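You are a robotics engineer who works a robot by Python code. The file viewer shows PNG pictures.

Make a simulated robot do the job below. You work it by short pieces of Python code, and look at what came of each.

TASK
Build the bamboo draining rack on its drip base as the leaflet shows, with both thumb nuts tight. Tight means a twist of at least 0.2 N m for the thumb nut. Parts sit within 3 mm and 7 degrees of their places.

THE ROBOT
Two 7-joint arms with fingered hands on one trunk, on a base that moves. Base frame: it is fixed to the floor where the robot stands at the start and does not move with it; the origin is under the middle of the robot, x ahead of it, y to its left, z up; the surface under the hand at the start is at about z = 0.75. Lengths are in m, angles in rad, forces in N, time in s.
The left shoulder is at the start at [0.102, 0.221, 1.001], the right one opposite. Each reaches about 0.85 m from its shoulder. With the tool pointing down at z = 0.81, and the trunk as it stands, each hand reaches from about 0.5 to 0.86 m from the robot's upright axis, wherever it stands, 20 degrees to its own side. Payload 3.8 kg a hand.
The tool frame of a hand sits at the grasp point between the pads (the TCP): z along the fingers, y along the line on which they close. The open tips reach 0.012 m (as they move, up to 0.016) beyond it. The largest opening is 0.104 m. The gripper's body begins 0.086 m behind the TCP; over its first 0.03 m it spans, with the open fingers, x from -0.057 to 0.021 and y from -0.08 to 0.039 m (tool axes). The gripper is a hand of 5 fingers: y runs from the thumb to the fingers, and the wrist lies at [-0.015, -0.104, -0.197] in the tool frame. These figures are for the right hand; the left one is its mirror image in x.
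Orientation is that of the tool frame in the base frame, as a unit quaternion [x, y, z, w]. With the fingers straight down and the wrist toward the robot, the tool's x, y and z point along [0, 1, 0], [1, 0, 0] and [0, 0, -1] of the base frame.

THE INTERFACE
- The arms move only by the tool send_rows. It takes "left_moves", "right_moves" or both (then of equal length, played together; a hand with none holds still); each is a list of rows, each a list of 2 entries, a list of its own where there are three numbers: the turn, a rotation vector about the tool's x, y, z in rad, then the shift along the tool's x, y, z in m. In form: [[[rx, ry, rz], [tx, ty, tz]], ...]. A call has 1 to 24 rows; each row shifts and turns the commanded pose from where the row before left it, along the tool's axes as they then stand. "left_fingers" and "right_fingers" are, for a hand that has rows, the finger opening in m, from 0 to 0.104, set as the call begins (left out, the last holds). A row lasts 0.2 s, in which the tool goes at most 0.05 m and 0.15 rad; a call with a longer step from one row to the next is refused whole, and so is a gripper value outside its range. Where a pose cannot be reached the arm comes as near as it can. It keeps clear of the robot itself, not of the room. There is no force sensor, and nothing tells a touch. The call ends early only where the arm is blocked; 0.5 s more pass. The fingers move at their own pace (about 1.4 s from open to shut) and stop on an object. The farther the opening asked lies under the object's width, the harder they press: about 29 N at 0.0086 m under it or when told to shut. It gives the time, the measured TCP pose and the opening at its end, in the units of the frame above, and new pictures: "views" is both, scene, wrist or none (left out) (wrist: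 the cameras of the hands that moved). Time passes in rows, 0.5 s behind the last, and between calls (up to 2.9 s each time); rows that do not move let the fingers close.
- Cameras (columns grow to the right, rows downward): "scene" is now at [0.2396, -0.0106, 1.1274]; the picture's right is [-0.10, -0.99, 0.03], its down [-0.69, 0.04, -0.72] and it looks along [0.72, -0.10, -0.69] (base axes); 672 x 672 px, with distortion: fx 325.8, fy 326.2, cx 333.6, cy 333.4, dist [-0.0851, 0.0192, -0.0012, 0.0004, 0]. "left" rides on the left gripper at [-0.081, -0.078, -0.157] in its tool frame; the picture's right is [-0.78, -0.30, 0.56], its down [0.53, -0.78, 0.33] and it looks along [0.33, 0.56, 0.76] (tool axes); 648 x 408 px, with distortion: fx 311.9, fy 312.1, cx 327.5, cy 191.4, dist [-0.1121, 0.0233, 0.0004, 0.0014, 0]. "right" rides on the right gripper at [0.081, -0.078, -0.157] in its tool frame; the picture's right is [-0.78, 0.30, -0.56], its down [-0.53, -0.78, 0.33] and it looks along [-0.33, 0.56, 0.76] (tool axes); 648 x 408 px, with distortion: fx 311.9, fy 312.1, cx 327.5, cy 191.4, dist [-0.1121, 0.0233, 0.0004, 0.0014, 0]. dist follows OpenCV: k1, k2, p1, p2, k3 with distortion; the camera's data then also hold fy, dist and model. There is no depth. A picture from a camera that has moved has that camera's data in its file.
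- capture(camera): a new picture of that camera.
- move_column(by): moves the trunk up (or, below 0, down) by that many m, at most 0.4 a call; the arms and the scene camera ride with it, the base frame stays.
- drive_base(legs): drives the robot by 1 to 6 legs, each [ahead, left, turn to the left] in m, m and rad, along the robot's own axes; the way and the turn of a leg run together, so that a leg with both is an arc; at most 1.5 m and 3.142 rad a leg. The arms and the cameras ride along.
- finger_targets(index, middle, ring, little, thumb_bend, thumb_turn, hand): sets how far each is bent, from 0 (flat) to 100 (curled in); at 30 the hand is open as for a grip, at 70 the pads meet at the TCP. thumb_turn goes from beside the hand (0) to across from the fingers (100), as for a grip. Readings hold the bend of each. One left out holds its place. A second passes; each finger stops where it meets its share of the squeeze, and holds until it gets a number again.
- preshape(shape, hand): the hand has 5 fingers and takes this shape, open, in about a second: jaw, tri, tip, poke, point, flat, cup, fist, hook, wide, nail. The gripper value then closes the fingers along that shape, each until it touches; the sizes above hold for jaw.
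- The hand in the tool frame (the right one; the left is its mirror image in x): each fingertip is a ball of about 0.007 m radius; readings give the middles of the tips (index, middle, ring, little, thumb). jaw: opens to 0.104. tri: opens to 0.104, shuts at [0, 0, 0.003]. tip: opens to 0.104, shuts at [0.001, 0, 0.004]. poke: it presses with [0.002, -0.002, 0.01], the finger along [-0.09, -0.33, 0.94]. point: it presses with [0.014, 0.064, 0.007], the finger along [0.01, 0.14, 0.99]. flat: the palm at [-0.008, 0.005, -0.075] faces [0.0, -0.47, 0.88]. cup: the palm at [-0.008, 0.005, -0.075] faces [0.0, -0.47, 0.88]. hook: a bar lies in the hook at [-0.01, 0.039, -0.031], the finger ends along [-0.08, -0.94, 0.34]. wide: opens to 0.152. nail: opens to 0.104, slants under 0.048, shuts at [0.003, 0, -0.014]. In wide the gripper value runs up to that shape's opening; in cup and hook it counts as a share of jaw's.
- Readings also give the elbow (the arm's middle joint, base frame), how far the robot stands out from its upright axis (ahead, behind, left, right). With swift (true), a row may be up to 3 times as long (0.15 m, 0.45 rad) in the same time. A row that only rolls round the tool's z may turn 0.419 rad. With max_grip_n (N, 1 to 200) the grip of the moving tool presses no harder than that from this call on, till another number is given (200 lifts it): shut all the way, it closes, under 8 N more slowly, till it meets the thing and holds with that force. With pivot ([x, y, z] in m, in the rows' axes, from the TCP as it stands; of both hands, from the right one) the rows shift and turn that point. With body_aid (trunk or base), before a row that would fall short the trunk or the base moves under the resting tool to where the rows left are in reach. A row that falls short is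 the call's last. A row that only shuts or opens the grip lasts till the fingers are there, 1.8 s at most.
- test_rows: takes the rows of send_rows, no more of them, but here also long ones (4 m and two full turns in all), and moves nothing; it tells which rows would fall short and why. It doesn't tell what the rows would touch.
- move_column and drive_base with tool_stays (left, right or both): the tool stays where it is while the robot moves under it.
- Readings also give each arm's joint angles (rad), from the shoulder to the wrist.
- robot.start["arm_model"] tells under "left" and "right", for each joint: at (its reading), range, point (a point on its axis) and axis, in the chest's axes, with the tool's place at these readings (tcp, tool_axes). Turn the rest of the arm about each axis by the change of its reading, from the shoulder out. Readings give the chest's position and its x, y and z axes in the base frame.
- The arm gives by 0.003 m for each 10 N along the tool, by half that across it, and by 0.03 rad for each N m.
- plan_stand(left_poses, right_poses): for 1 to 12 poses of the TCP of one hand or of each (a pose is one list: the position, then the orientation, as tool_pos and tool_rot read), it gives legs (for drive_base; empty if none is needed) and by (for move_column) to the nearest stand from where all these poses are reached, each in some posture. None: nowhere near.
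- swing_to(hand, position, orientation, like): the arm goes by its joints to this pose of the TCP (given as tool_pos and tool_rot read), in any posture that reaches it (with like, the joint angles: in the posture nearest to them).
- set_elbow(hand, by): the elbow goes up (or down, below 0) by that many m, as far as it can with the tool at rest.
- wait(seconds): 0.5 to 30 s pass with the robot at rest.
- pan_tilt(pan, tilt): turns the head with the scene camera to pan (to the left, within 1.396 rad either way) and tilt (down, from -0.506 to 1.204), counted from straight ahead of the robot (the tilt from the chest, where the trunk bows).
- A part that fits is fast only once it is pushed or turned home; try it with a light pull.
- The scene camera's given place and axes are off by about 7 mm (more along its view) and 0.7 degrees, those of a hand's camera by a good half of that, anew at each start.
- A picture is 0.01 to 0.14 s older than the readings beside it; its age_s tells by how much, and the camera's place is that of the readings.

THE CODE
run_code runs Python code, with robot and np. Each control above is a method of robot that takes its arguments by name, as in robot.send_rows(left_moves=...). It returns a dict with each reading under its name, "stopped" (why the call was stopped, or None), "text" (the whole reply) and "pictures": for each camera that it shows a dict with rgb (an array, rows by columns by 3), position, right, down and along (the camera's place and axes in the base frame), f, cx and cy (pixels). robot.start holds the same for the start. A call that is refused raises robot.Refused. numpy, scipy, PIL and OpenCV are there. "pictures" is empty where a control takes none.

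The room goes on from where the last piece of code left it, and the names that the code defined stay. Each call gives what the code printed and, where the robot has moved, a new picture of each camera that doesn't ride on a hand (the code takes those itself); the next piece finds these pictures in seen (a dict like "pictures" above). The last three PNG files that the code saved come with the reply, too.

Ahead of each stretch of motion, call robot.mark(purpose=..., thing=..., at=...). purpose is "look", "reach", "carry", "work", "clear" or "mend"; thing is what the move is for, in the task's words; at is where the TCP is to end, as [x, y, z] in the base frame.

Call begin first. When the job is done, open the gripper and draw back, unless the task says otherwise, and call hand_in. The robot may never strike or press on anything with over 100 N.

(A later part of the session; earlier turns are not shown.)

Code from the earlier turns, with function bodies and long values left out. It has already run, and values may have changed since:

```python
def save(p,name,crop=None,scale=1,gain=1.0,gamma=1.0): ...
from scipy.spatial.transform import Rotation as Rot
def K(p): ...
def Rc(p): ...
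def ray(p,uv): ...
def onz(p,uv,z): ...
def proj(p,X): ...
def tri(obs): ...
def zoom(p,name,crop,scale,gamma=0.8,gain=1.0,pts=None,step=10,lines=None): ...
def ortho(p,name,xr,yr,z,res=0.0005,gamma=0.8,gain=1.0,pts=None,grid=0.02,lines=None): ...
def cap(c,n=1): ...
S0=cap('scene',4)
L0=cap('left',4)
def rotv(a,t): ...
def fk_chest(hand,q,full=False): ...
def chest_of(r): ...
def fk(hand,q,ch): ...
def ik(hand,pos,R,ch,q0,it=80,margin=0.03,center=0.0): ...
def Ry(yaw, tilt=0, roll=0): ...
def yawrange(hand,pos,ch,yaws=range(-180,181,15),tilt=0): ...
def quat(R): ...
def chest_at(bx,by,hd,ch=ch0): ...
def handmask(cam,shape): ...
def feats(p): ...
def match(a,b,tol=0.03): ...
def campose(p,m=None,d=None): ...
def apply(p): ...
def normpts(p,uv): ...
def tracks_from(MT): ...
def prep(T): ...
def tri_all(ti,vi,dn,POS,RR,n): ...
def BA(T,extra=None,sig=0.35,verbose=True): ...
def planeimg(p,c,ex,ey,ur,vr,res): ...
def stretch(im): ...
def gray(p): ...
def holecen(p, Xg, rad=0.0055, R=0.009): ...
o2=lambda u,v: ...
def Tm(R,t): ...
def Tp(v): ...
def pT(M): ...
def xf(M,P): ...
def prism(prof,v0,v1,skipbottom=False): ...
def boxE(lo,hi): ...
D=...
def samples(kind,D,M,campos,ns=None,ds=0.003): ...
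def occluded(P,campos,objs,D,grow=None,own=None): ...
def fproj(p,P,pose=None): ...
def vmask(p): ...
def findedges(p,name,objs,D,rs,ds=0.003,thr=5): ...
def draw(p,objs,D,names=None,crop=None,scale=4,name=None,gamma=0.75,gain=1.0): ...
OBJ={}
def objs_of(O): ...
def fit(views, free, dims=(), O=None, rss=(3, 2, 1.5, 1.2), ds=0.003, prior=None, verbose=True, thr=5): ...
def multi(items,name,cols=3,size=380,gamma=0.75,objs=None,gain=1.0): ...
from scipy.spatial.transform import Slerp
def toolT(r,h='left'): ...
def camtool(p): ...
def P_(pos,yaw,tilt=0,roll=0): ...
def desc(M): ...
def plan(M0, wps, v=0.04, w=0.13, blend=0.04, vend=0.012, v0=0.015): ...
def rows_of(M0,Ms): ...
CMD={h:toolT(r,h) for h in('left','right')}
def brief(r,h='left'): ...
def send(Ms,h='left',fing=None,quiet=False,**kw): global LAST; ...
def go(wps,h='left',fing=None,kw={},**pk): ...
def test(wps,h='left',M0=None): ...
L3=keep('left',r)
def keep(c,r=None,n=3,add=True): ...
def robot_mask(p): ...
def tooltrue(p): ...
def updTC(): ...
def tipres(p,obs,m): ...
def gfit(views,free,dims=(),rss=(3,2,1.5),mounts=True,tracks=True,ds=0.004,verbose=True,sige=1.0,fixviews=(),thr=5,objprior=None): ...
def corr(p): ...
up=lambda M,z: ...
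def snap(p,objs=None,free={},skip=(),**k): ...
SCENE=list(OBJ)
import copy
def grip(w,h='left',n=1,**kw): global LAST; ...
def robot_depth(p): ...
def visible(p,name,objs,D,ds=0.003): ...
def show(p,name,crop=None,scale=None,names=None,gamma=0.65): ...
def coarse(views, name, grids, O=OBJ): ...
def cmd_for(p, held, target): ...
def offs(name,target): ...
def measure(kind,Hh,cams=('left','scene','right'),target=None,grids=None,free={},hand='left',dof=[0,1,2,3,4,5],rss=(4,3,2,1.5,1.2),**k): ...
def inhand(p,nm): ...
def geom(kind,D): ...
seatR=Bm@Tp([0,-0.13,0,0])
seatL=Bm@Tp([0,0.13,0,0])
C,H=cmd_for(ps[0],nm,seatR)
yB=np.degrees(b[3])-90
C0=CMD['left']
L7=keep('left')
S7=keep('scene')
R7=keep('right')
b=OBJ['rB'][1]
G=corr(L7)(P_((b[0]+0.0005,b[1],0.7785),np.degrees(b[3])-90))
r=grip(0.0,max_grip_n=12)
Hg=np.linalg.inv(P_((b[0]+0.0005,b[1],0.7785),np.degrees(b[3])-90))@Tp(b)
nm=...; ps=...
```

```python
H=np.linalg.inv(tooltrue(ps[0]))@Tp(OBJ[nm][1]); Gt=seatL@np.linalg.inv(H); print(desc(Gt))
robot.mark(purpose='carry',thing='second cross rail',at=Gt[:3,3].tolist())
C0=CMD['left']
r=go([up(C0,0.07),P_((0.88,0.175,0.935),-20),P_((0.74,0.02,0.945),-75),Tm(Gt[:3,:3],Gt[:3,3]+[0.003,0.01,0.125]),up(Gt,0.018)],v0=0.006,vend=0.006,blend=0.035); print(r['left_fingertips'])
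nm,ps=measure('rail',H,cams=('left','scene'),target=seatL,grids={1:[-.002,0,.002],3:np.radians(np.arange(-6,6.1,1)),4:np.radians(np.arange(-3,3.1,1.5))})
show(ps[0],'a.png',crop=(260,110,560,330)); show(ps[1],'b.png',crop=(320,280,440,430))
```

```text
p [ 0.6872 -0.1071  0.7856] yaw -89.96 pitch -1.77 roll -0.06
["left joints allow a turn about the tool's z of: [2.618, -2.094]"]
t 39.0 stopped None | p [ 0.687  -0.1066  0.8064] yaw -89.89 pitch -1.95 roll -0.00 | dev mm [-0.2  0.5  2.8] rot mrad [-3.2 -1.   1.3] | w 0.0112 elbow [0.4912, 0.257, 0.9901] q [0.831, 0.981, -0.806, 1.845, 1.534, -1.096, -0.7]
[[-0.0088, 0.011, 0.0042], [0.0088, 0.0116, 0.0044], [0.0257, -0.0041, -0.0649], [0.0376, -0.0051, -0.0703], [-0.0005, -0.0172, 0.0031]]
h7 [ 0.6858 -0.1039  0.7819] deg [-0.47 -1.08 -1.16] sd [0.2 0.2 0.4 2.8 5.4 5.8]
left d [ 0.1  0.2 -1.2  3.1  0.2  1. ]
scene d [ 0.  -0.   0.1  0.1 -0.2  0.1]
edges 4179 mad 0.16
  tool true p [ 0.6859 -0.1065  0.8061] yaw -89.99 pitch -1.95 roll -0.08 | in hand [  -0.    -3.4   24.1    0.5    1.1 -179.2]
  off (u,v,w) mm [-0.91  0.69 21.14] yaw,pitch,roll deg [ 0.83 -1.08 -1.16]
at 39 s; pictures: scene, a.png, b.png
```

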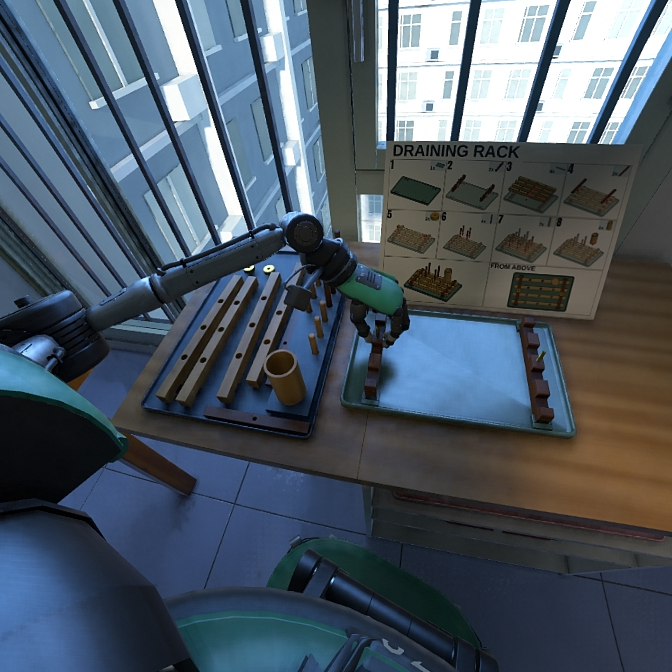

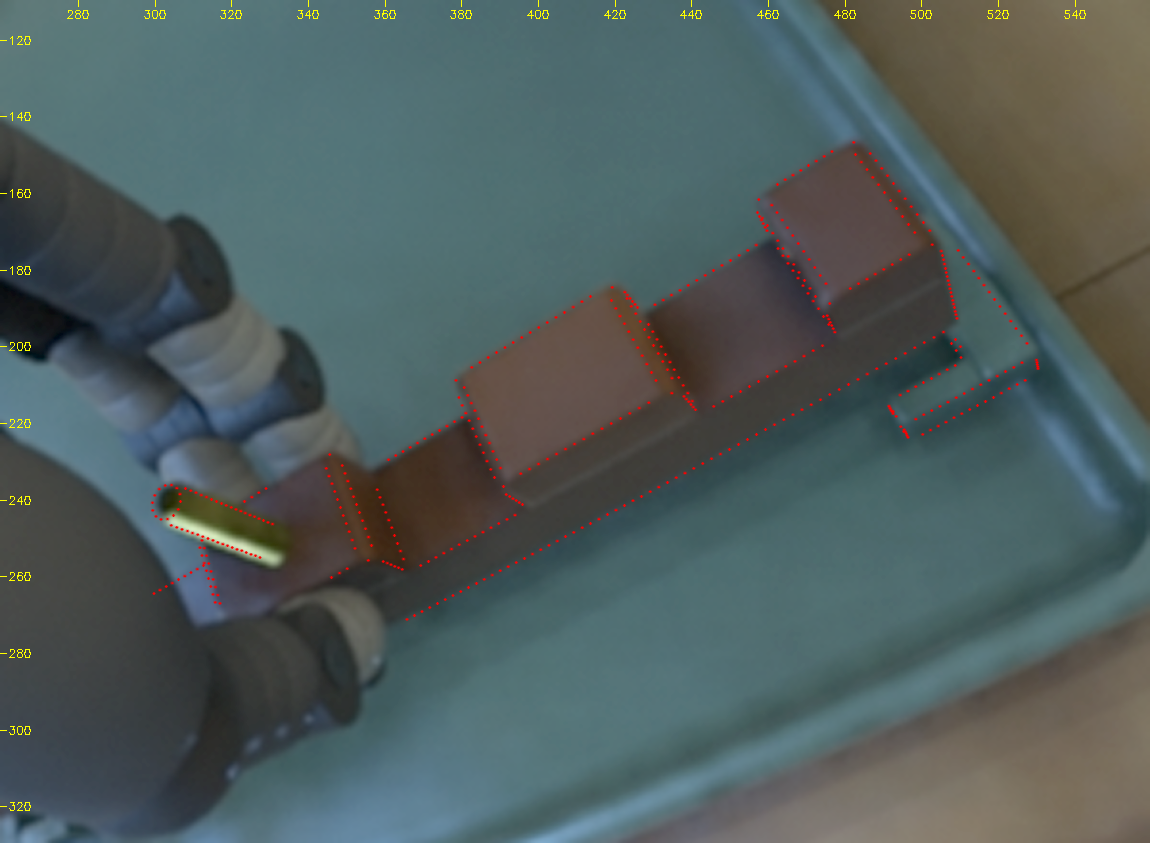

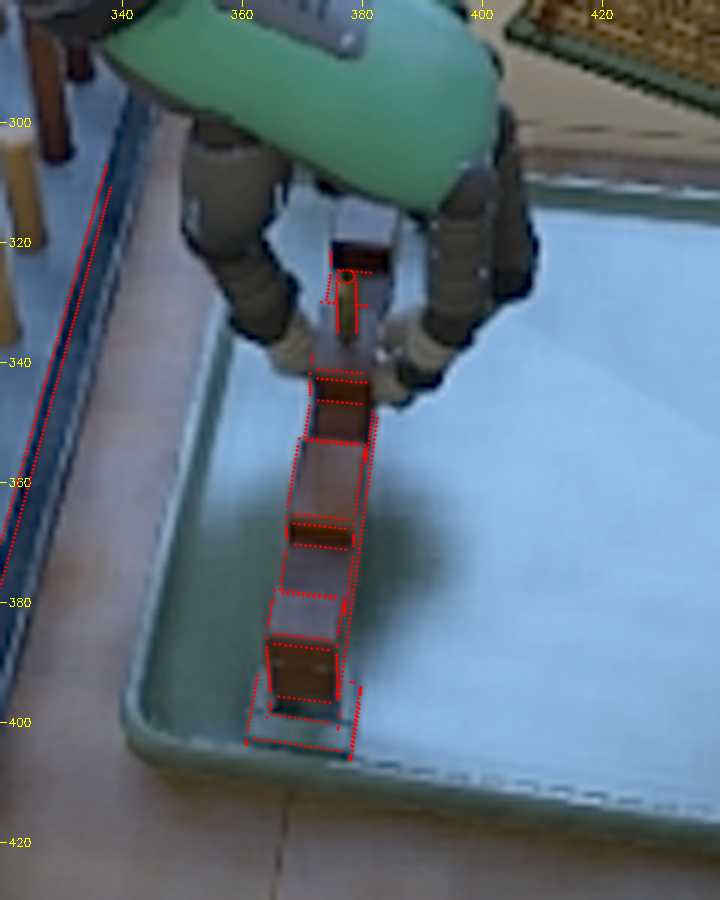

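```python
C,H=cmd_for(ps[0],nm,up(seatL,0.012))
r=go(C,v=0.006,vend=0.003,v0=0.004)
nm,ps=measure('rail',H,cams=('left','scene'),target=seatL)
show(ps[0],'a.png',crop=(380,110,580,260))
```

```text
["left joints allow a turn about the tool's z of: [2.618, -2.094]"]
t 39.8 stopped None | p [ 0.6876 -0.109   0.7959] yaw -90.68 pitch -0.69 roll -1.26 | dev mm [-0.9 -0.7  1.5] rot mrad [-1.7  2.1  1.3] | w 0.0106 elbow [0.4955, 0.2476, 0.9871] q [0.846, 0.946, -0.826, 1.801, 1.529, -1.124, -0.716]
h8 [ 0.6873 -0.1057  0.7721] deg [-2.25  0.12 -0.7 ] sd [0.3 0.3 0.4 3.  5.8 6.3]
left d [ 0.9 -0.9 -1.1  2.9  0.5  1.2]
scene d [ 0.1 -0.   0.1  0.  -0.2  0.1]
edges 4077 mad 0.15
  tool true p [ 0.6877 -0.1084  0.7968] yaw -90.79 pitch -0.84 roll -1.24 | in hand [   0.1   -3.1   24.7    1.5    1.1 -179.8]
  off (u,v,w) mm [ 0.63 -1.   11.29] yaw,pitch,roll deg [-0.95  0.12 -0.7 ]
at 40 s; pictures: scene, a.png
```

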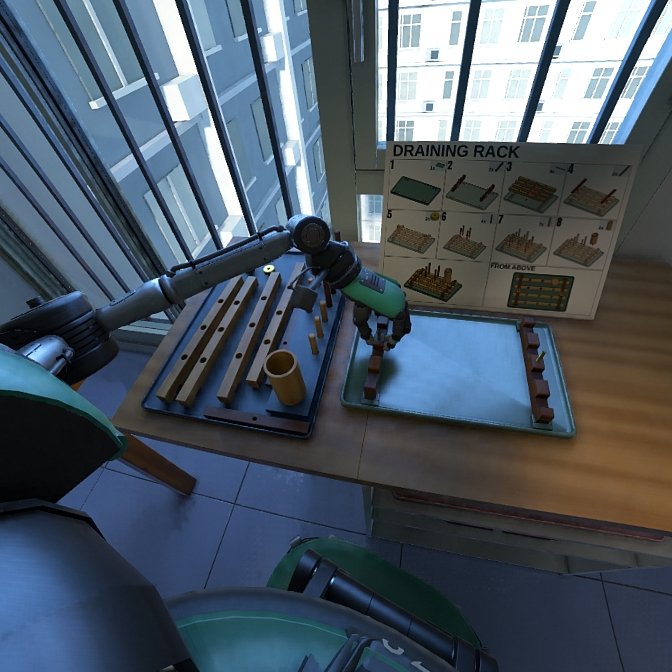

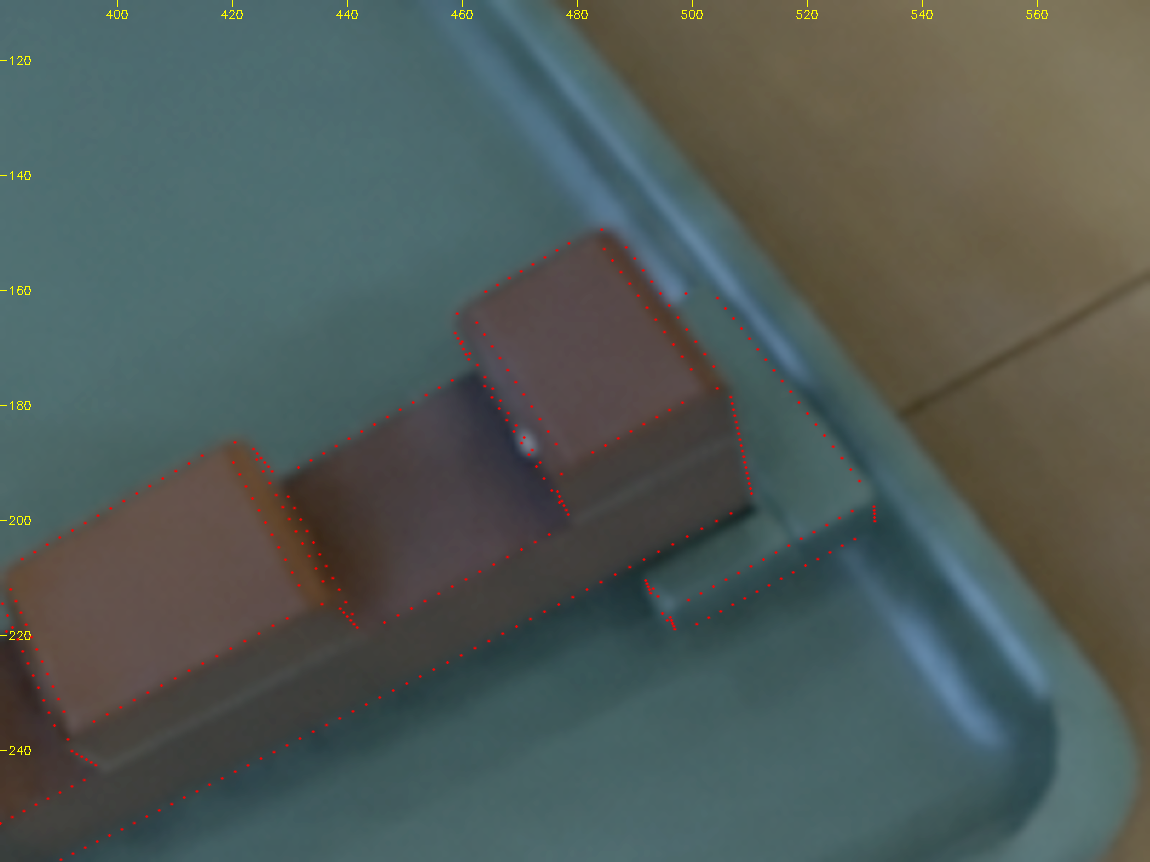

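```python
def lerp(A,B,s): return Tm(Slerp([0,1],Rot.from_matrix([A[:3,:3],B[:3,:3]]))(s).as_matrix(),A[:3,3]*(1-s)+B[:3,3]*s)
C,H=cmd_for(ps[0],nm,seatL); C=lerp(up(CMD['left'],C[2,3]-CMD['left'][2,3]),C,0.85)
r=send([up(C,0.0105),up(C,0.009),up(C,0.0065),up(C,0.0035),up(C,0.0),up(C,-0.002)]); print(r['left_fingertips'])
nm,ps=measure('rail',H,cams=('left','scene'),target=seatL,grids={2:[-.002,0,.002,0.004],3:np.radians(np.arange(-2,2.1,1)),4:np.radians(np.arange(-4,4.1,1))})
show(ps[0],'a.png',crop=(260,110,560,310))
```

```text
["left joints allow a turn about the tool's z of: [2.618, -2.094]"]
t 41.1 stopped None | p [ 0.6882 -0.1068  0.7837] yaw -89.77 pitch 0.12 roll -1.03 | dev mm [0.2 0.9 2.6] rot mrad [2.  0.3 3.1] | w 0.0105 elbow [0.4927, 0.2482, 0.9826] q [0.833, 0.941, -0.838, 1.796, 1.497, -1.107, -0.703]
[[-0.0092, 0.0095, 0.0044], [0.0084, 0.0124, 0.0038], [0.0257, -0.0041, -0.0649], [0.0376, -0.0051, -0.0703], [-0.0007, -0.0171, 0.0026]]
h9 [ 0.6867 -0.1044  0.7606] deg [-1.28  0.15 -0.25] sd [0.2 0.3 0.4 3.  6.  5.5]
left d [ 1.  -0.2 -0.9  2.4 -0.3  0.3]
scene d [ 0.  -0.   0.2  0.  -0.1  0. ]
edges 3844 mad 0.15
  tool true p [ 0.687  -0.1076  0.7849] yaw -89.91 pitch 0.03 roll -0.98 | in hand [  0.   -3.2  24.3   1.4   0.8 179.8]
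  off (u,v,w) mm [-0.06  0.2  -0.22] yaw,pitch,roll deg [ 0.02  0.15 -0.25]
at 41 s; pictures: scene, a.png
```

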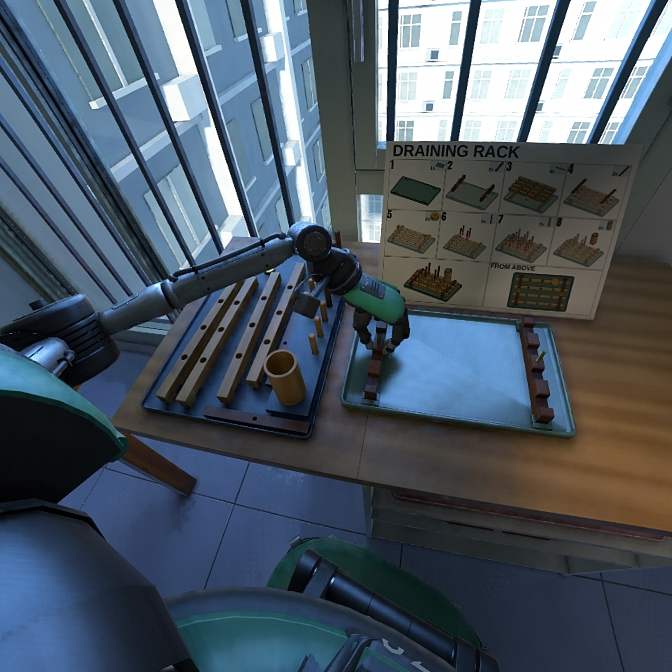

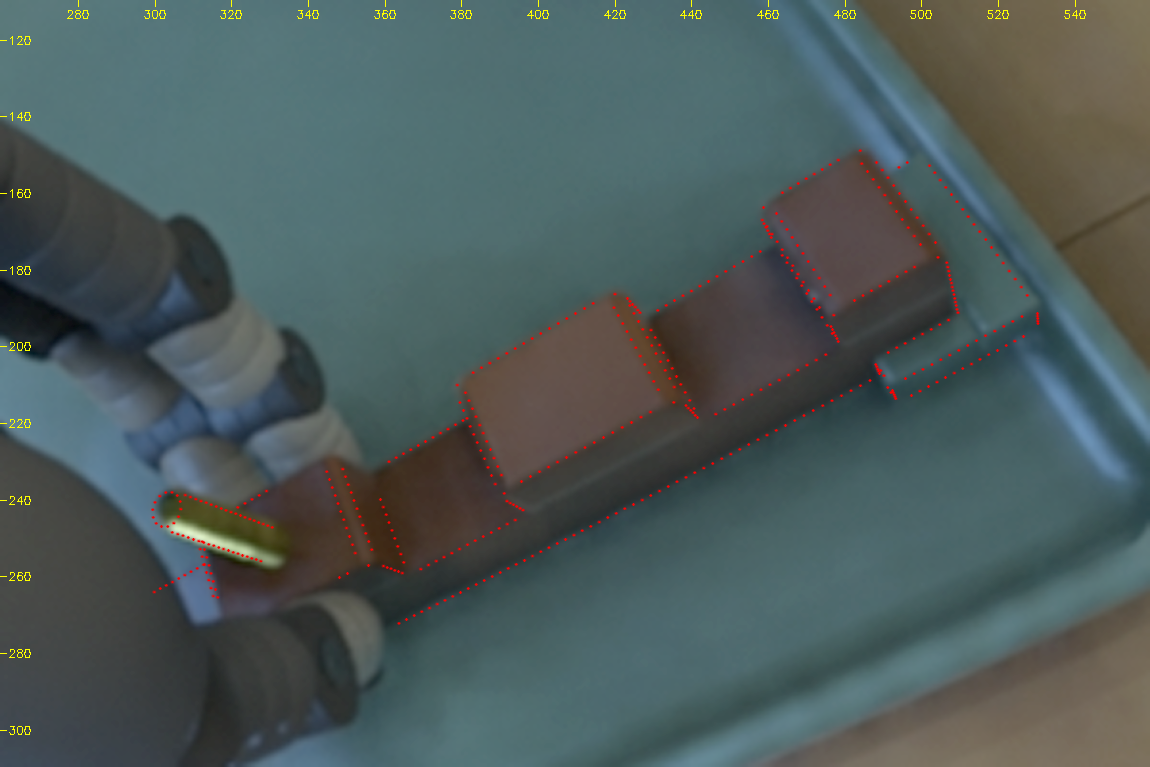

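```python
robot.mark(purpose='work',thing='second cross rail',at=C[:3,3].tolist())
r=send([up(C,-0.005),up(C,-0.005),up(C,-0.002)],quiet=True)
robot.mark(purpose='clear',thing='second cross rail',at=up(C,0.07)[:3,3].tolist())
r=grip(0.031)
OBJ['RL']=copy.deepcopy(OBJ[nm]); SCENE.append('RL')
def slatgrasp(n,du=0.0,z=0.7735,tilt=0):
    b=OBJ[n][1]; p=xf(Tp(b),[du,0,0]); return P_((p[0],p[1],z),np.degrees(b[3])-90,tilt)
G=slatgrasp('s3'); robot.mark(purpose='reach',thing='slat',at=G[:3,3].tolist())
C0=CMD['left']
r=go([up(C0,0.075),P_((0.695,-0.04,0.915),-90),P_((0.708,0.10,0.915),-90),up(G,0.075),up(G,0.04)],fing=0.028,blend=0.03,v0=0.01,vend=0.006)
L8=keep('left'); S8=keep('scene'); R8=keep('right')
for p in(L8,S8,R8): p['objs']=list(SCENE)
gfit([L8,S8,R8],{'RL':[0,1,2,3,4,5],'s4':[0,1,3],'s3':[0,1,3]},mounts=False,tracks=False,ds=0.002,thr=3)
offs('RL',seatL); print(desc(tooltrue(L8)),r['left_fingertips'])
show(L8,'a.png'); zoom(L3,'b.png',(490,0,648,130),7,gamma=0.55)
```

```text
["left joints allow a turn about the tool's z of: [2.618, -2.094]"]
t 43.5 stopped None | p [ 0.6875 -0.1062  0.7817] yaw -89.89 pitch 0.23 roll -1.03 | dev mm [-0.5  1.5  0.6] rot mrad [4.  0.3 1.1] | w 0.0282 elbow [0.4925, 0.2511, 0.9808] q [0.827, 0.942, -0.838, 1.794, 1.497, -1.105, -0.709]
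[[-0.0096, 0.0229, 0.0046], [0.0073, 0.0216, 0.0035], [0.0243, -0.0079, -0.0566], [0.0368, -0.0067, -0.0626], [0.0006, -0.0242, 0.0031]]
["left joints allow a turn about the tool's z of: [2.094, -0.873]"]
t 46.7 stopped None | p [0.7099 0.1467 0.815 ] yaw -89.31 pitch -0.23 roll 0.11 | dev mm [-2.4  1.   1.5] rot mrad [-4.  -2.  -3.6] | w 0.0259 elbow [0.4187, 0.3404, 1.1041] q [0.567, 1.525, -0.665, 1.623, 2.18, -1.124, -1.421]
RL [ 0.6875 -0.1044  0.7595] deg [-1.3  -0.14  0.05] sd [0.1 0.2 0.2 2.  2.2 6.5]
s4 [0.7499 0.1007 0.7542] deg [-0.84  0.    0.  ] sd [0.1 0.1 0.9]
s3 [0.712  0.1458 0.7542] deg [0.87 0.   0.  ] sd [0.1 0.1 0.8]
left d [-0.4  0.9 -1.2 -0.9 -2.9  2.7]
scene d [ 0.1 -0.  -0.   0.  -0.3  0. ]
right d [ 0.2 -0.3 -0.1  0.2  0.4  1.3]
edges 7019 mad 0.18
  off (u,v,w) mm [ 0.76  0.22 -1.28] yaw,pitch,roll deg [-0.   -0.14  0.05]
p [0.7097 0.1473 0.815 ] yaw -89.21 pitch -0.27 roll 0.23 [[-0.0087, 0.0212, 0.0043], [0.0083, 0.0209, 0.0048], [0.0244, -0.0069, -0.0551], [0.0364, -0.0076, -0.0618], [0.0001, -0.0218, 0.0027]]
at 47 s; pictures: scene, a.png, b.png
```

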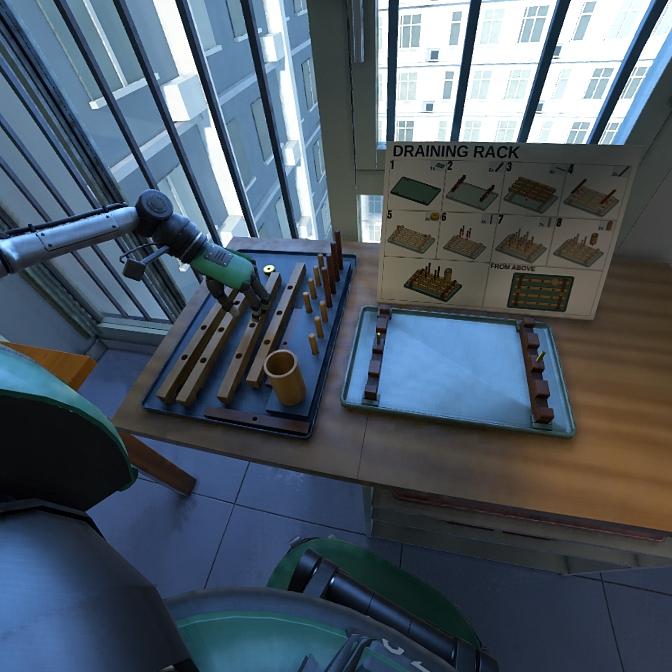

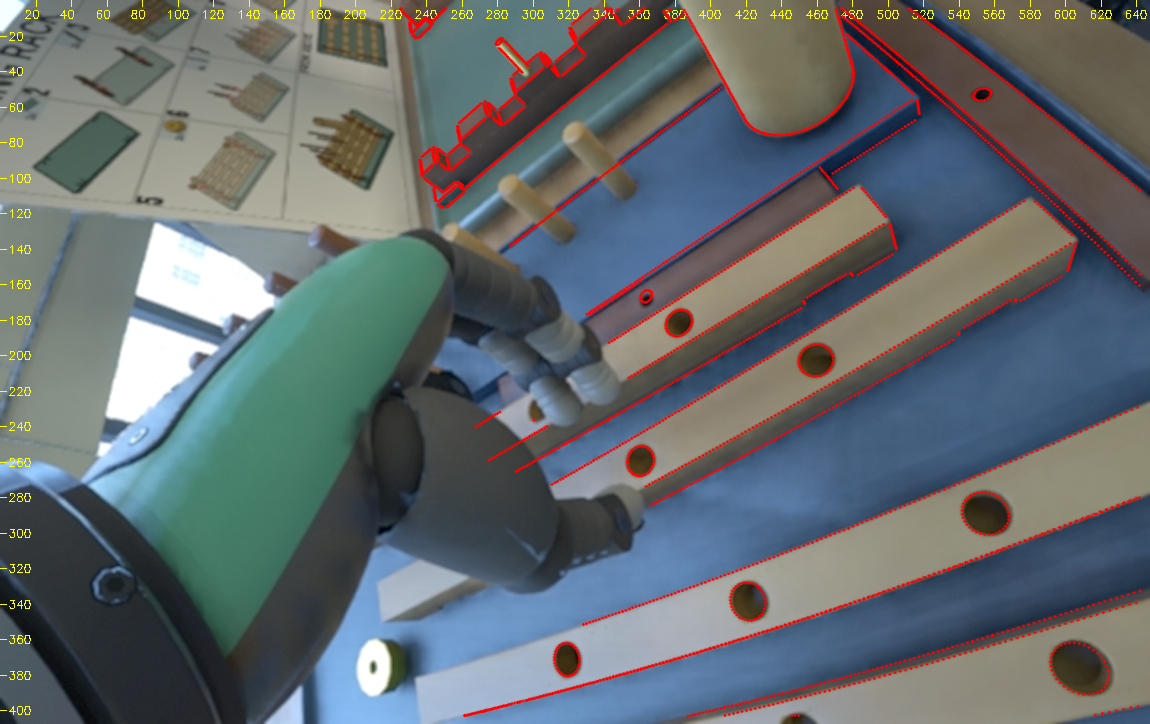

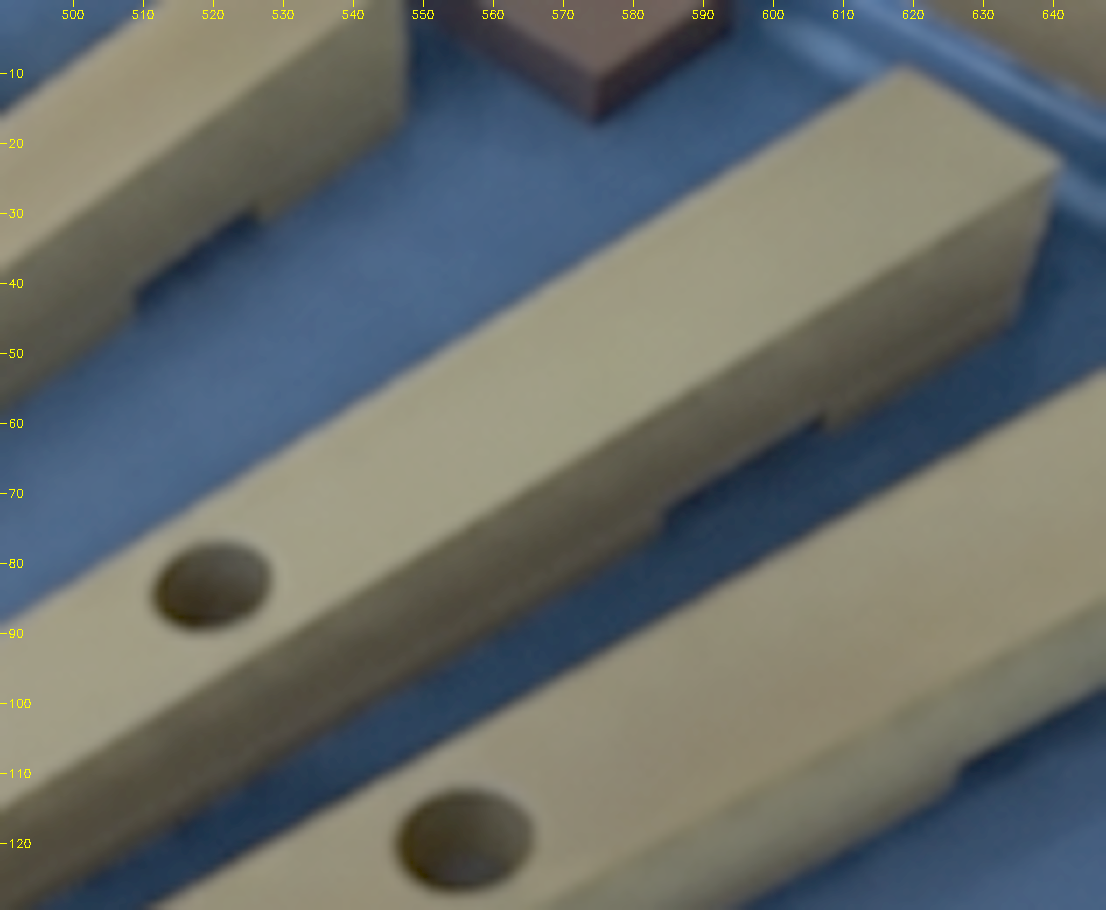

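```python
def slatseat(k):  # k=0 front .. 3 back
    u=(k-1.5)*0.048; a=xf(Tp(OBJ['RL'][1]),[u,0,0]); b=xf(Tp(OBJ['RR'][1]),[u,0,0]); c=(a+b)/2
    return Tp([c[0],c[1],ZB+0.012,np.arctan2(a[1]-b[1],a[0]-b[0])])
ZB=0.7602
for n in('RL','RR'): OBJ[n][1][2]=ZB; OBJ[n][1][4:]=0
OBJ['base'][1][2]=ZB
D.update(sN=0.0198,sC=0.13,sD=0.006,sH=0.024,sW=0.02,sL=0.32)
def pick_slat(n,p,du=0.0,tilt=0,side=0.001):
    Gw=slatgrasp(n,du,tilt=tilt); Gw[:3,3]+=side*Gw[:3,1]; G=corr(p)(Gw)
    go(G,v=0.02,vend=0.005,v0=0.008); grip(0.0,max_grip_n=12); SCENE.remove(n)
    Hg=np.linalg.inv(Gw)@Tp(OBJ[n][1])
    nm,ps=measure('slat',Hg,cams=('left','scene'),target=Tp(OBJ[n][1]),grids={0:[-.002,0,.002],1:np.arange(-.004,.0041,.001),3:np.radians(np.arange(-3,3.1,0.5))})
    return nm,ps,np.linalg.inv(tooltrue(ps[0]))@Tp(OBJ[nm][1])
nm,ps,H=pick_slat('s3',L8)
show(ps[0],'a.png',crop=(260,0,648,330))
Gt=slatseat(3)@np.linalg.inv(H); print(desc(Gt))
C0=CMD['left']
W=[up(C0,0.09),P_((0.71,0.12,0.935),-80),P_((0.72,-0.06,0.935),-35),Tm(Gt[:3,:3],Gt[:3,3]+[-0.01,0.02,0.12]),up(Gt,0.026)]
test(W)
```

```text
["left joints allow a turn about the tool's z of: [2.094, -0.698]"]
t 48.0 stopped None | p [0.7144 0.1433 0.7798] yaw -89.43 pitch -0.35 roll 0.34 | dev mm [-0.3  0.2  7.8] rot mrad [-10.6 -10.1  -7. ] | w 0.0257 elbow [0.4282, 0.3343, 1.0774] q [0.55, 1.435, -0.679, 1.557, 2.122, -1.101, -1.452]
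t 49.3 stopped None | p [0.714  0.1428 0.7796] yaw -89.43 pitch -0.35 roll 0.34 | dev mm [-0.7 -0.3  7.6] rot mrad [-10.6 -10.1  -7. ] | w 0.0174 elbow [0.4265, 0.3376, 1.075] q [0.55, 1.435, -0.679, 1.559, 2.126, -1.1, -1.454]
[[-0.0091, 0.0143, 0.0039], [0.009, 0.014, 0.0023], [0.0256, -0.0069, -0.0588], [0.0364, -0.0072, -0.0657], [0.0, -0.0146, 0.0035]]
h10 [0.712  0.1443 0.7546] deg [-0.29 -0.04 -0.38] sd [0.1 0.2 0.2 0.9 1.7 5.3]
left d [ 0.8 -0.1 -0.   0.3 -3.4  1.9]
scene d [ 0.2  0.2  0.3  0.3 -0.6  0.9]
edges 5234 mad 0.22
  tool true p [0.7144 0.1435 0.7792] yaw -89.29 pitch -0.42 roll 0.50 | in hand [  -2.6   -1.    24.6    1.    -0.5 -180. ]
  off (u,v,w) mm [-0.1  -1.45  0.41] yaw,pitch,roll deg [-1.16 -0.04 -0.38]
p [ 0.7571 -0.2339  0.7968] yaw -0.52 pitch -0.04 roll 0.47
every row is in reach
left fingertips at the last pose, as now bent (base frame): [[0.771, -0.243, 0.82], [0.771, -0.225, 0.822], [0.75, -0.209, 0.884], [0.749, -0.198, 0.89], [0.741, -0.233, 0.821]]
at 49 s; pictures: scene, a.png
```

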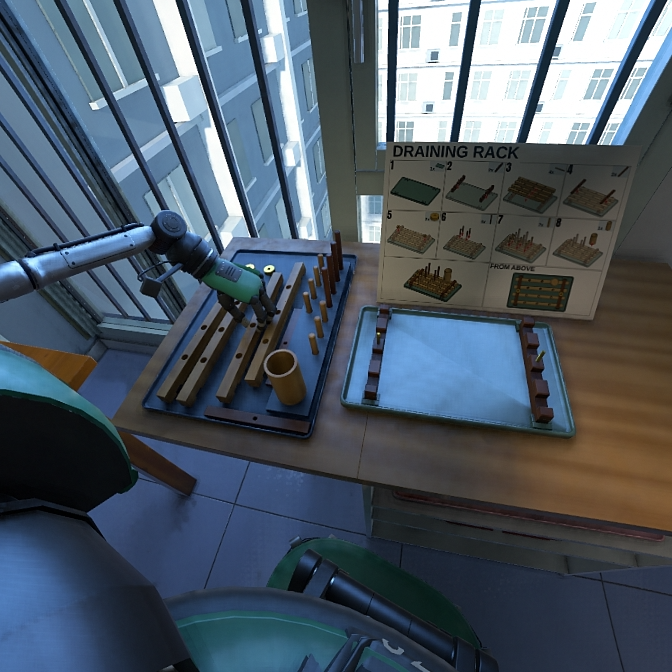

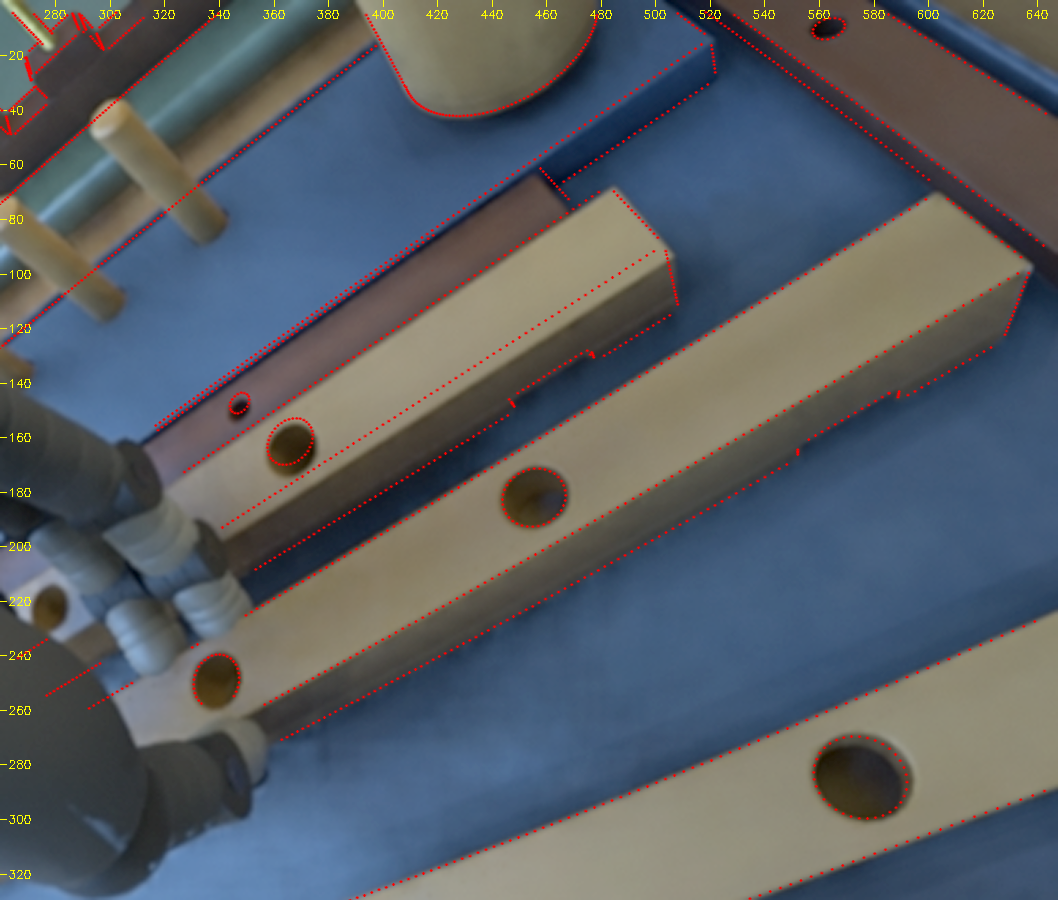

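```python
def ontoolx(p,uv,x):
    Mi=np.linalg.inv(tooltrue(p)); o=xf(Mi,p['position']); d=Mi[:3,:3]@ray(p,uv)[0]; return o+d*(x-o[0])/d[0]
p=ps[0]
for n,uv,x in(('PIP',(311,173),-0.018),('DIP',(338,203),-0.0165),('thumb IP',(347,287),-0.010)): print(n,ontoolx(p,uv,x))
for n,uv,x in(('PIP',(303,166),-0.018),('DIP',(330,196),-0.0165),('thumb IP',(350,291),-0.010)): print('open',n,ontoolx(L8,uv,x))
OBJ['s4t']=copy.deepcopy(OBJ['s4']); 
for q in ps: q['objs']=[('s4t' if n=='s4' else n) for n in q['objs']]
gfit(ps,{'s4t':[0,1,2,3,4,5],nm:[0,1,2,3,4,5]},mounts=False,tracks=False,ds=0.002,thr=3,rss=(5,4,3,2,1.5))
zoom(ps[1],'a.png',(200,250,310,360),8,gamma=0.6);zoom(ps[0],'b.png',(250,130,400,310),5,gamma=0.6);
```

```text
PIP [-0.018   0.0305 -0.0328]
DIP [-0.0165  0.0202 -0.0088]
thumb IP [-0.01   -0.0302 -0.0203]
open PIP [-0.018   0.0323 -0.0391]
open DIP [-0.0165  0.0225 -0.0162]
open thumb IP [-0.01   -0.0321 -0.0187]
s4t [0.75   0.1004 0.7559] deg [-0.85 -0.09 -8.68] sd [0.1 0.2 0.2 1.1 1.7 7.2]
h10 [0.712  0.1443 0.7547] deg [-0.29 -0.05 -0.36] sd [0.1 0.1 0.2 0.9 1.7 5.1]
left d [ 0.9 -0.2 -0.1  0.2 -3.5  2.1]
scene d [ 0.2  0.2  0.2  0.4 -0.6  0.8]
edges 5449 mad 0.18
at 49 s; pictures: a.png, b.png
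```

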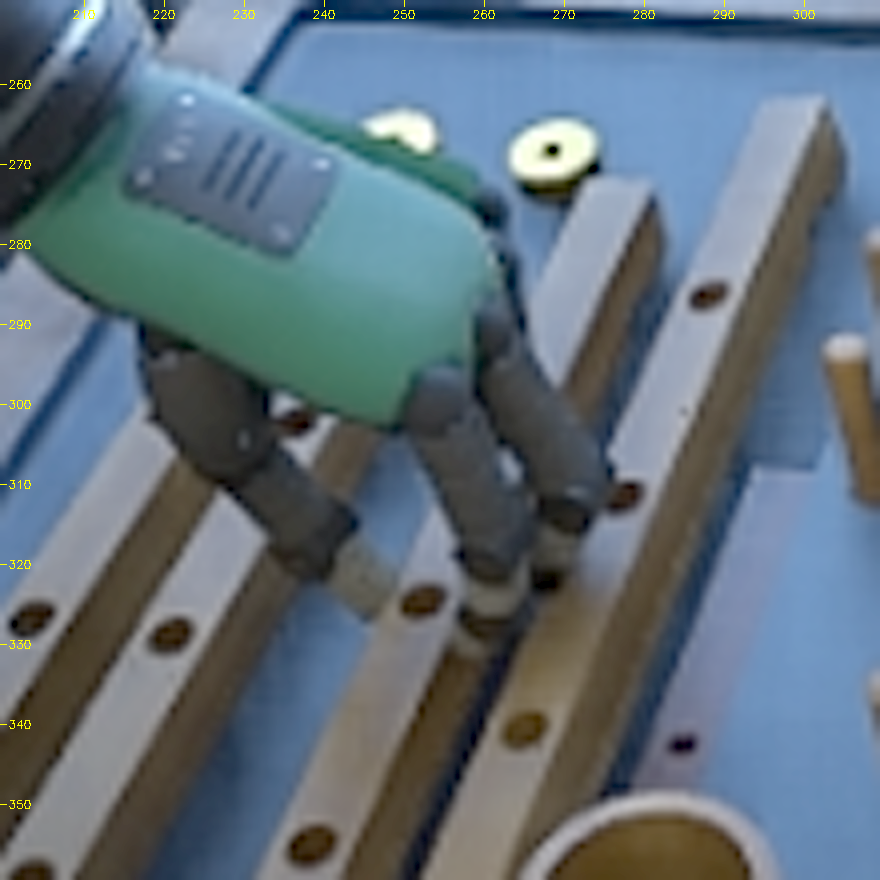

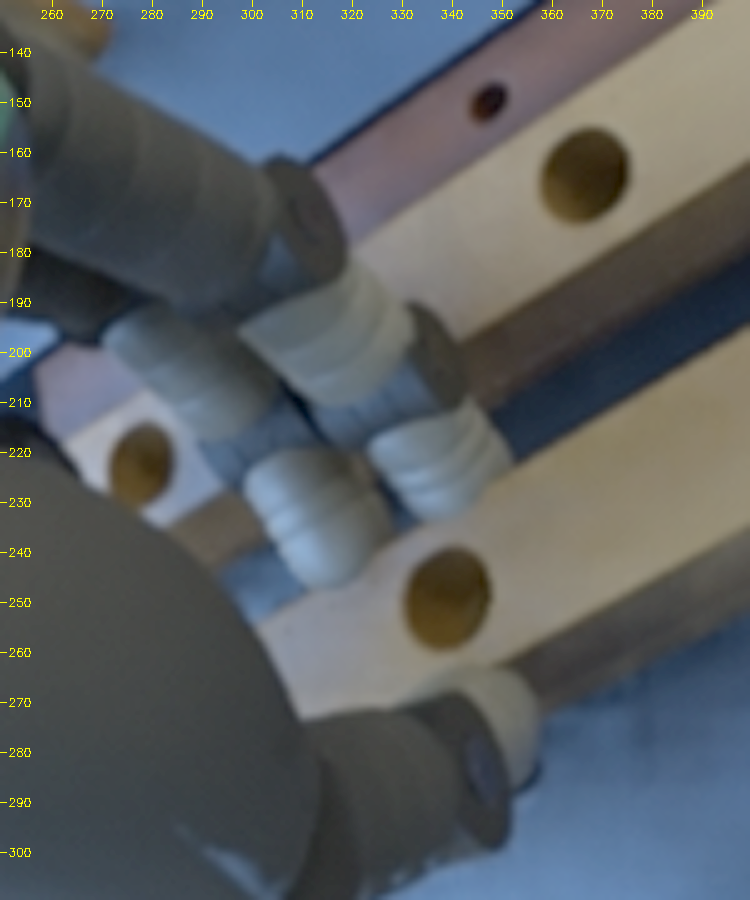

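```python
robot.mark(purpose='mend',thing='slat',at=[0.712,0.153,0.7735])
C0=CMD['left']; sh=lambda M,d:Tm(M[:3,:3],M[:3,3]+np.array(d))
r=send([sh(C0,[0,0.0005,0.004]),sh(C0,[0,0.003,0.0065]),sh(C0,[0,0.007,0.0068]),sh(C0,[0,0.010,0.0065])])
r=grip(0.026)
r=send([sh(C0,[-0.0005,0.010,0.003]),sh(C0,[-0.001,0.010,0.0005])])
OBJ['s3b']=copy.deepcopy(OBJ['s3']); OBJ['s3b'][1][1]+=0.008
L9=keep('left',add=False);S9=keep('scene',add=False)
for p in(L9,S9): p['objs']=SCENE+['s3b']
coarse([L9,S9],'s3b',{1:np.arange(-.005,.0051,.001),3:np.radians(np.arange(-4,4.1,0.5))})
gfit([L9,S9],{'s3b':[0,1,2,3,4,5],'s4':[0,1,3,5]},mounts=False,tracks=False,ds=0.002,thr=3)
print(desc(tooltrue(L9)),r['left_fingertips']); show(L9,'a.png',crop=(260,0,648,330))
```

```text
["left joints allow a turn about the tool's z of: [2.094, -0.698]"]
t 50.8 stopped None | p [0.7151 0.1542 0.7796] yaw -88.85 pitch 0.34 roll 0.00 | dev mm [0.4 1.1 1.1] rot mrad [ 1.4 -4.   3. ] | w 0.0171 elbow [0.4264, 0.3373, 1.0778] q [0.543, 1.456, -0.677, 1.552, 2.135, -1.107, -1.459]
t 52.3 stopped None | p [0.7145 0.1531 0.781 ] yaw -88.85 pitch 0.34 roll 0.00 | dev mm [-0.2 -0.   2.5] rot mrad [ 1.4 -4.   3. ] | w 0.0242 elbow [0.425, 0.3361, 1.0779] q [0.545, 1.454, -0.677, 1.552, 2.131, -1.108, -1.456]
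[[-0.0078, 0.0199, 0.0042], [0.0093, 0.0198, 0.0046], [0.0249, -0.0074, -0.0579], [0.0361, -0.008, -0.0649], [0.0, -0.0196, 0.0033]]
["left joints allow a turn about the tool's z of: [2.094, -0.698]"]
t 53.2 stopped None | p [0.7131 0.1531 0.7752] yaw -88.85 pitch 0.34 roll -0.11 | dev mm [-0.6 -0.   2.7] rot mrad [ 1.3 -2.   3. ] | w 0.0244 elbow [0.4286, 0.335, 1.0764] q [0.536, 1.45, -0.681, 1.552, 2.131, -1.096, -1.463]
s3b [0.7131 0.1543 0.7544] deg [-0.51 -0.04 -0.37] sd [0.1 0.1 0.2 0.8 1.6 5. ]
s4 [0.7508 0.0993 0.7542] deg [-0.85  0.   -0.85] sd [0.1 0.2 0.9 6.4]
left d [-0.7  0.6 -0.9 -0.9 -3.8 -0.8]
scene d [ 0.2  0.1  0.2  0.2 -0.6  0.9]
edges 5562 mad 0.17
p [0.7133 0.1531 0.7755] yaw -88.82 pitch 0.34 roll 0.11 [[-0.0078, 0.0199, 0.0042], [0.0093, 0.0198, 0.0046], [0.0249, -0.0067, -0.0541], [0.0366, -0.0083, -0.0617], [0.0, -0.0196, 0.0033]]
at 53 s; pictures: scene, a.png
```

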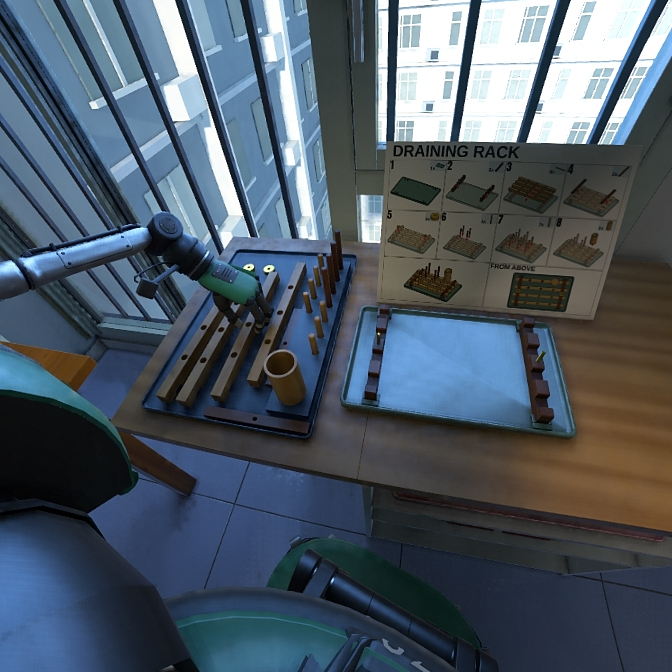

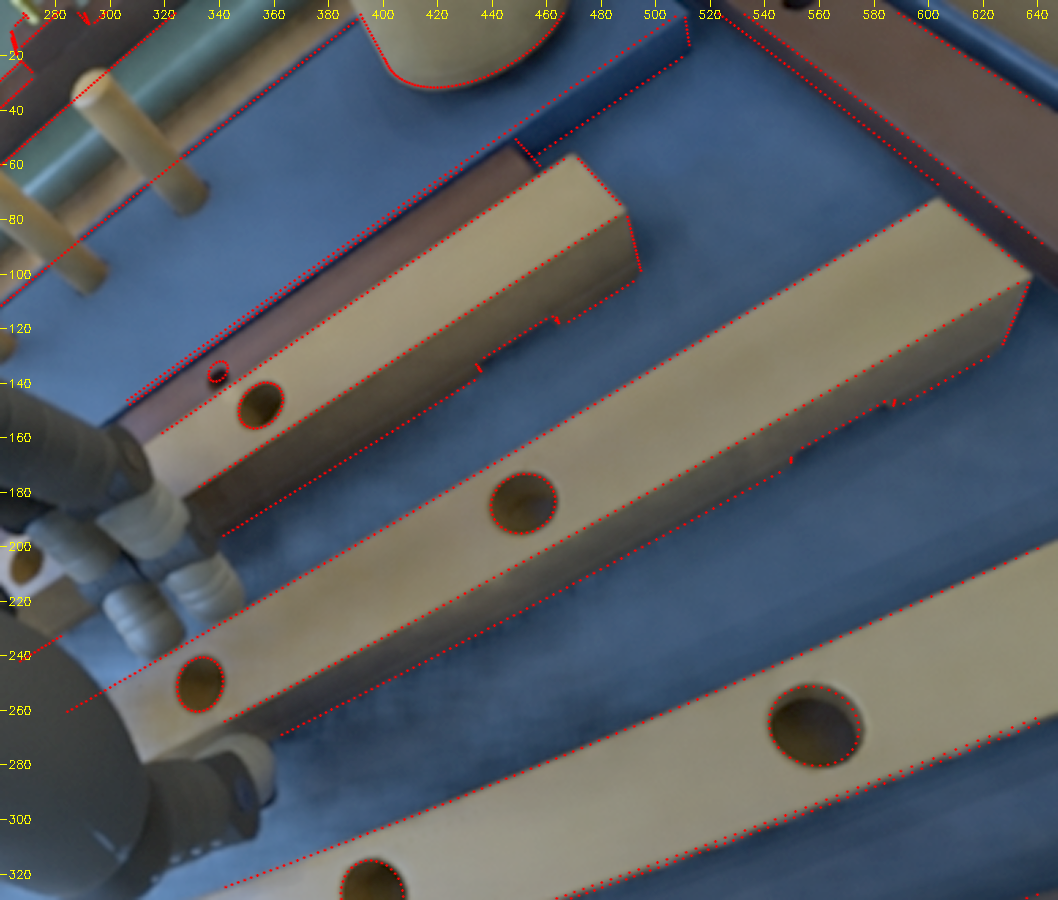

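```python
OBJ['s4'][1][5]=0
r=grip(0.0,max_grip_n=12)
Hg=np.linalg.inv(tooltrue(L9))@Tp(OBJ['s3b'][1])
nm,ps=measure('slat',Hg,cams=('left','scene'),grids={1:np.arange(-.004,.0041,.001),3:np.radians(np.arange(-3,3.1,0.5))},verbose=False)
H=np.linalg.inv(tooltrue(ps[0]))@Tp(OBJ[nm][1])
def carry_slat(k,H,y0,hover=0.026):
    Gt=slatseat(k)@np.linalg.inv(H); C0=CMD['left']; x1=Gt[0,3]
    robot.mark(purpose='carry',thing='slat',at=Gt[:3,3].tolist())
    W=[up(C0,0.09),P_((0.5*C0[0,3]+0.5*0.71,min(y0,0.15)-0.02,0.93),-82),P_((0.5*0.71+0.5*x1,-0.07,0.93),-38),Tm(Gt[:3,:3],Gt[:3,3]+[0,0.02,0.115]),up(Gt,hover)]
    r=go(W,v0=0.006,vend=0.005,blend=0.035,w=0.12); print(r['left_fingertips'])
    return measure('slat',H,cams=('left','scene','right'),target=slatseat(k),grids={0:np.arange(-.003,.0031,.0015),2:[-.002,0,.002],3:np.radians(np.arange(-4,4.1,0.5)),4:np.radians(np.arange(-3,3.1,1))},verbose=False)
nm,ps=carry_slat(0,H,0.153)
show(ps[0],'a.png',crop=(260,0,648,330)); show(ps[1],'b.png',crop=(320,280,600,450))
```

```text
t 54.5 stopped None | p [0.7132 0.1533 0.775 ] yaw -88.85 pitch 0.34 roll 0.00 | dev mm [-0.5  0.2  2.5] rot mrad [ 1.4 -4.   3. ] | w 0.0152 elbow [0.4286, 0.335, 1.0764] q [0.536, 1.449, -0.681, 1.552, 2.131, -1.096, -1.463]
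[[-0.0089, 0.0143, 0.0039], [0.0088, 0.0158, 0.0036], [0.0251, -0.0081, -0.0607], [0.0357, -0.0075, -0.0662], [-0.0002, -0.0151, 0.0028]]
  tool true p [0.7136 0.1532 0.7753] yaw -88.82 pitch 0.38 roll 0.06 | in hand [  -0.9   -0.5   20.7    1.5   -0.  -179.5]
["left joints allow a turn about the tool's z of: [4.538, -1.222]"]
t 59.4 stopped None | p [ 0.6117 -0.2311  0.8209] yaw -0.16 pitch -0.49 roll 0.00 | dev mm [-0.7  0.6  2. ] rot mrad [-0.6 -0.4 -2.5] | w 0.015 elbow [0.5455, 0.1058, 0.9583] q [1.086, 0.45, -1.297, 2.072, 0.351, -1.871, 1.585]
[[-0.0089, 0.0143, 0.0039], [0.0088, 0.0158, 0.0036], [0.0246, -0.0041, -0.0654], [0.0378, -0.0066, -0.0697], [-0.001, -0.0151, 0.0026]]
  tool true p [ 0.6121 -0.2315  0.8208] yaw -0.26 pitch -0.56 roll 0.03 | in hand [  -0.5   -1.    20.3    0.7    1.  -179.1]
  off (u,v,w) mm [ 0.61  0.78 28.26] yaw,pitch,roll deg [ 0.58 -1.01  0.33]
at 59 s; pictures: scene, a.png, b.png
```

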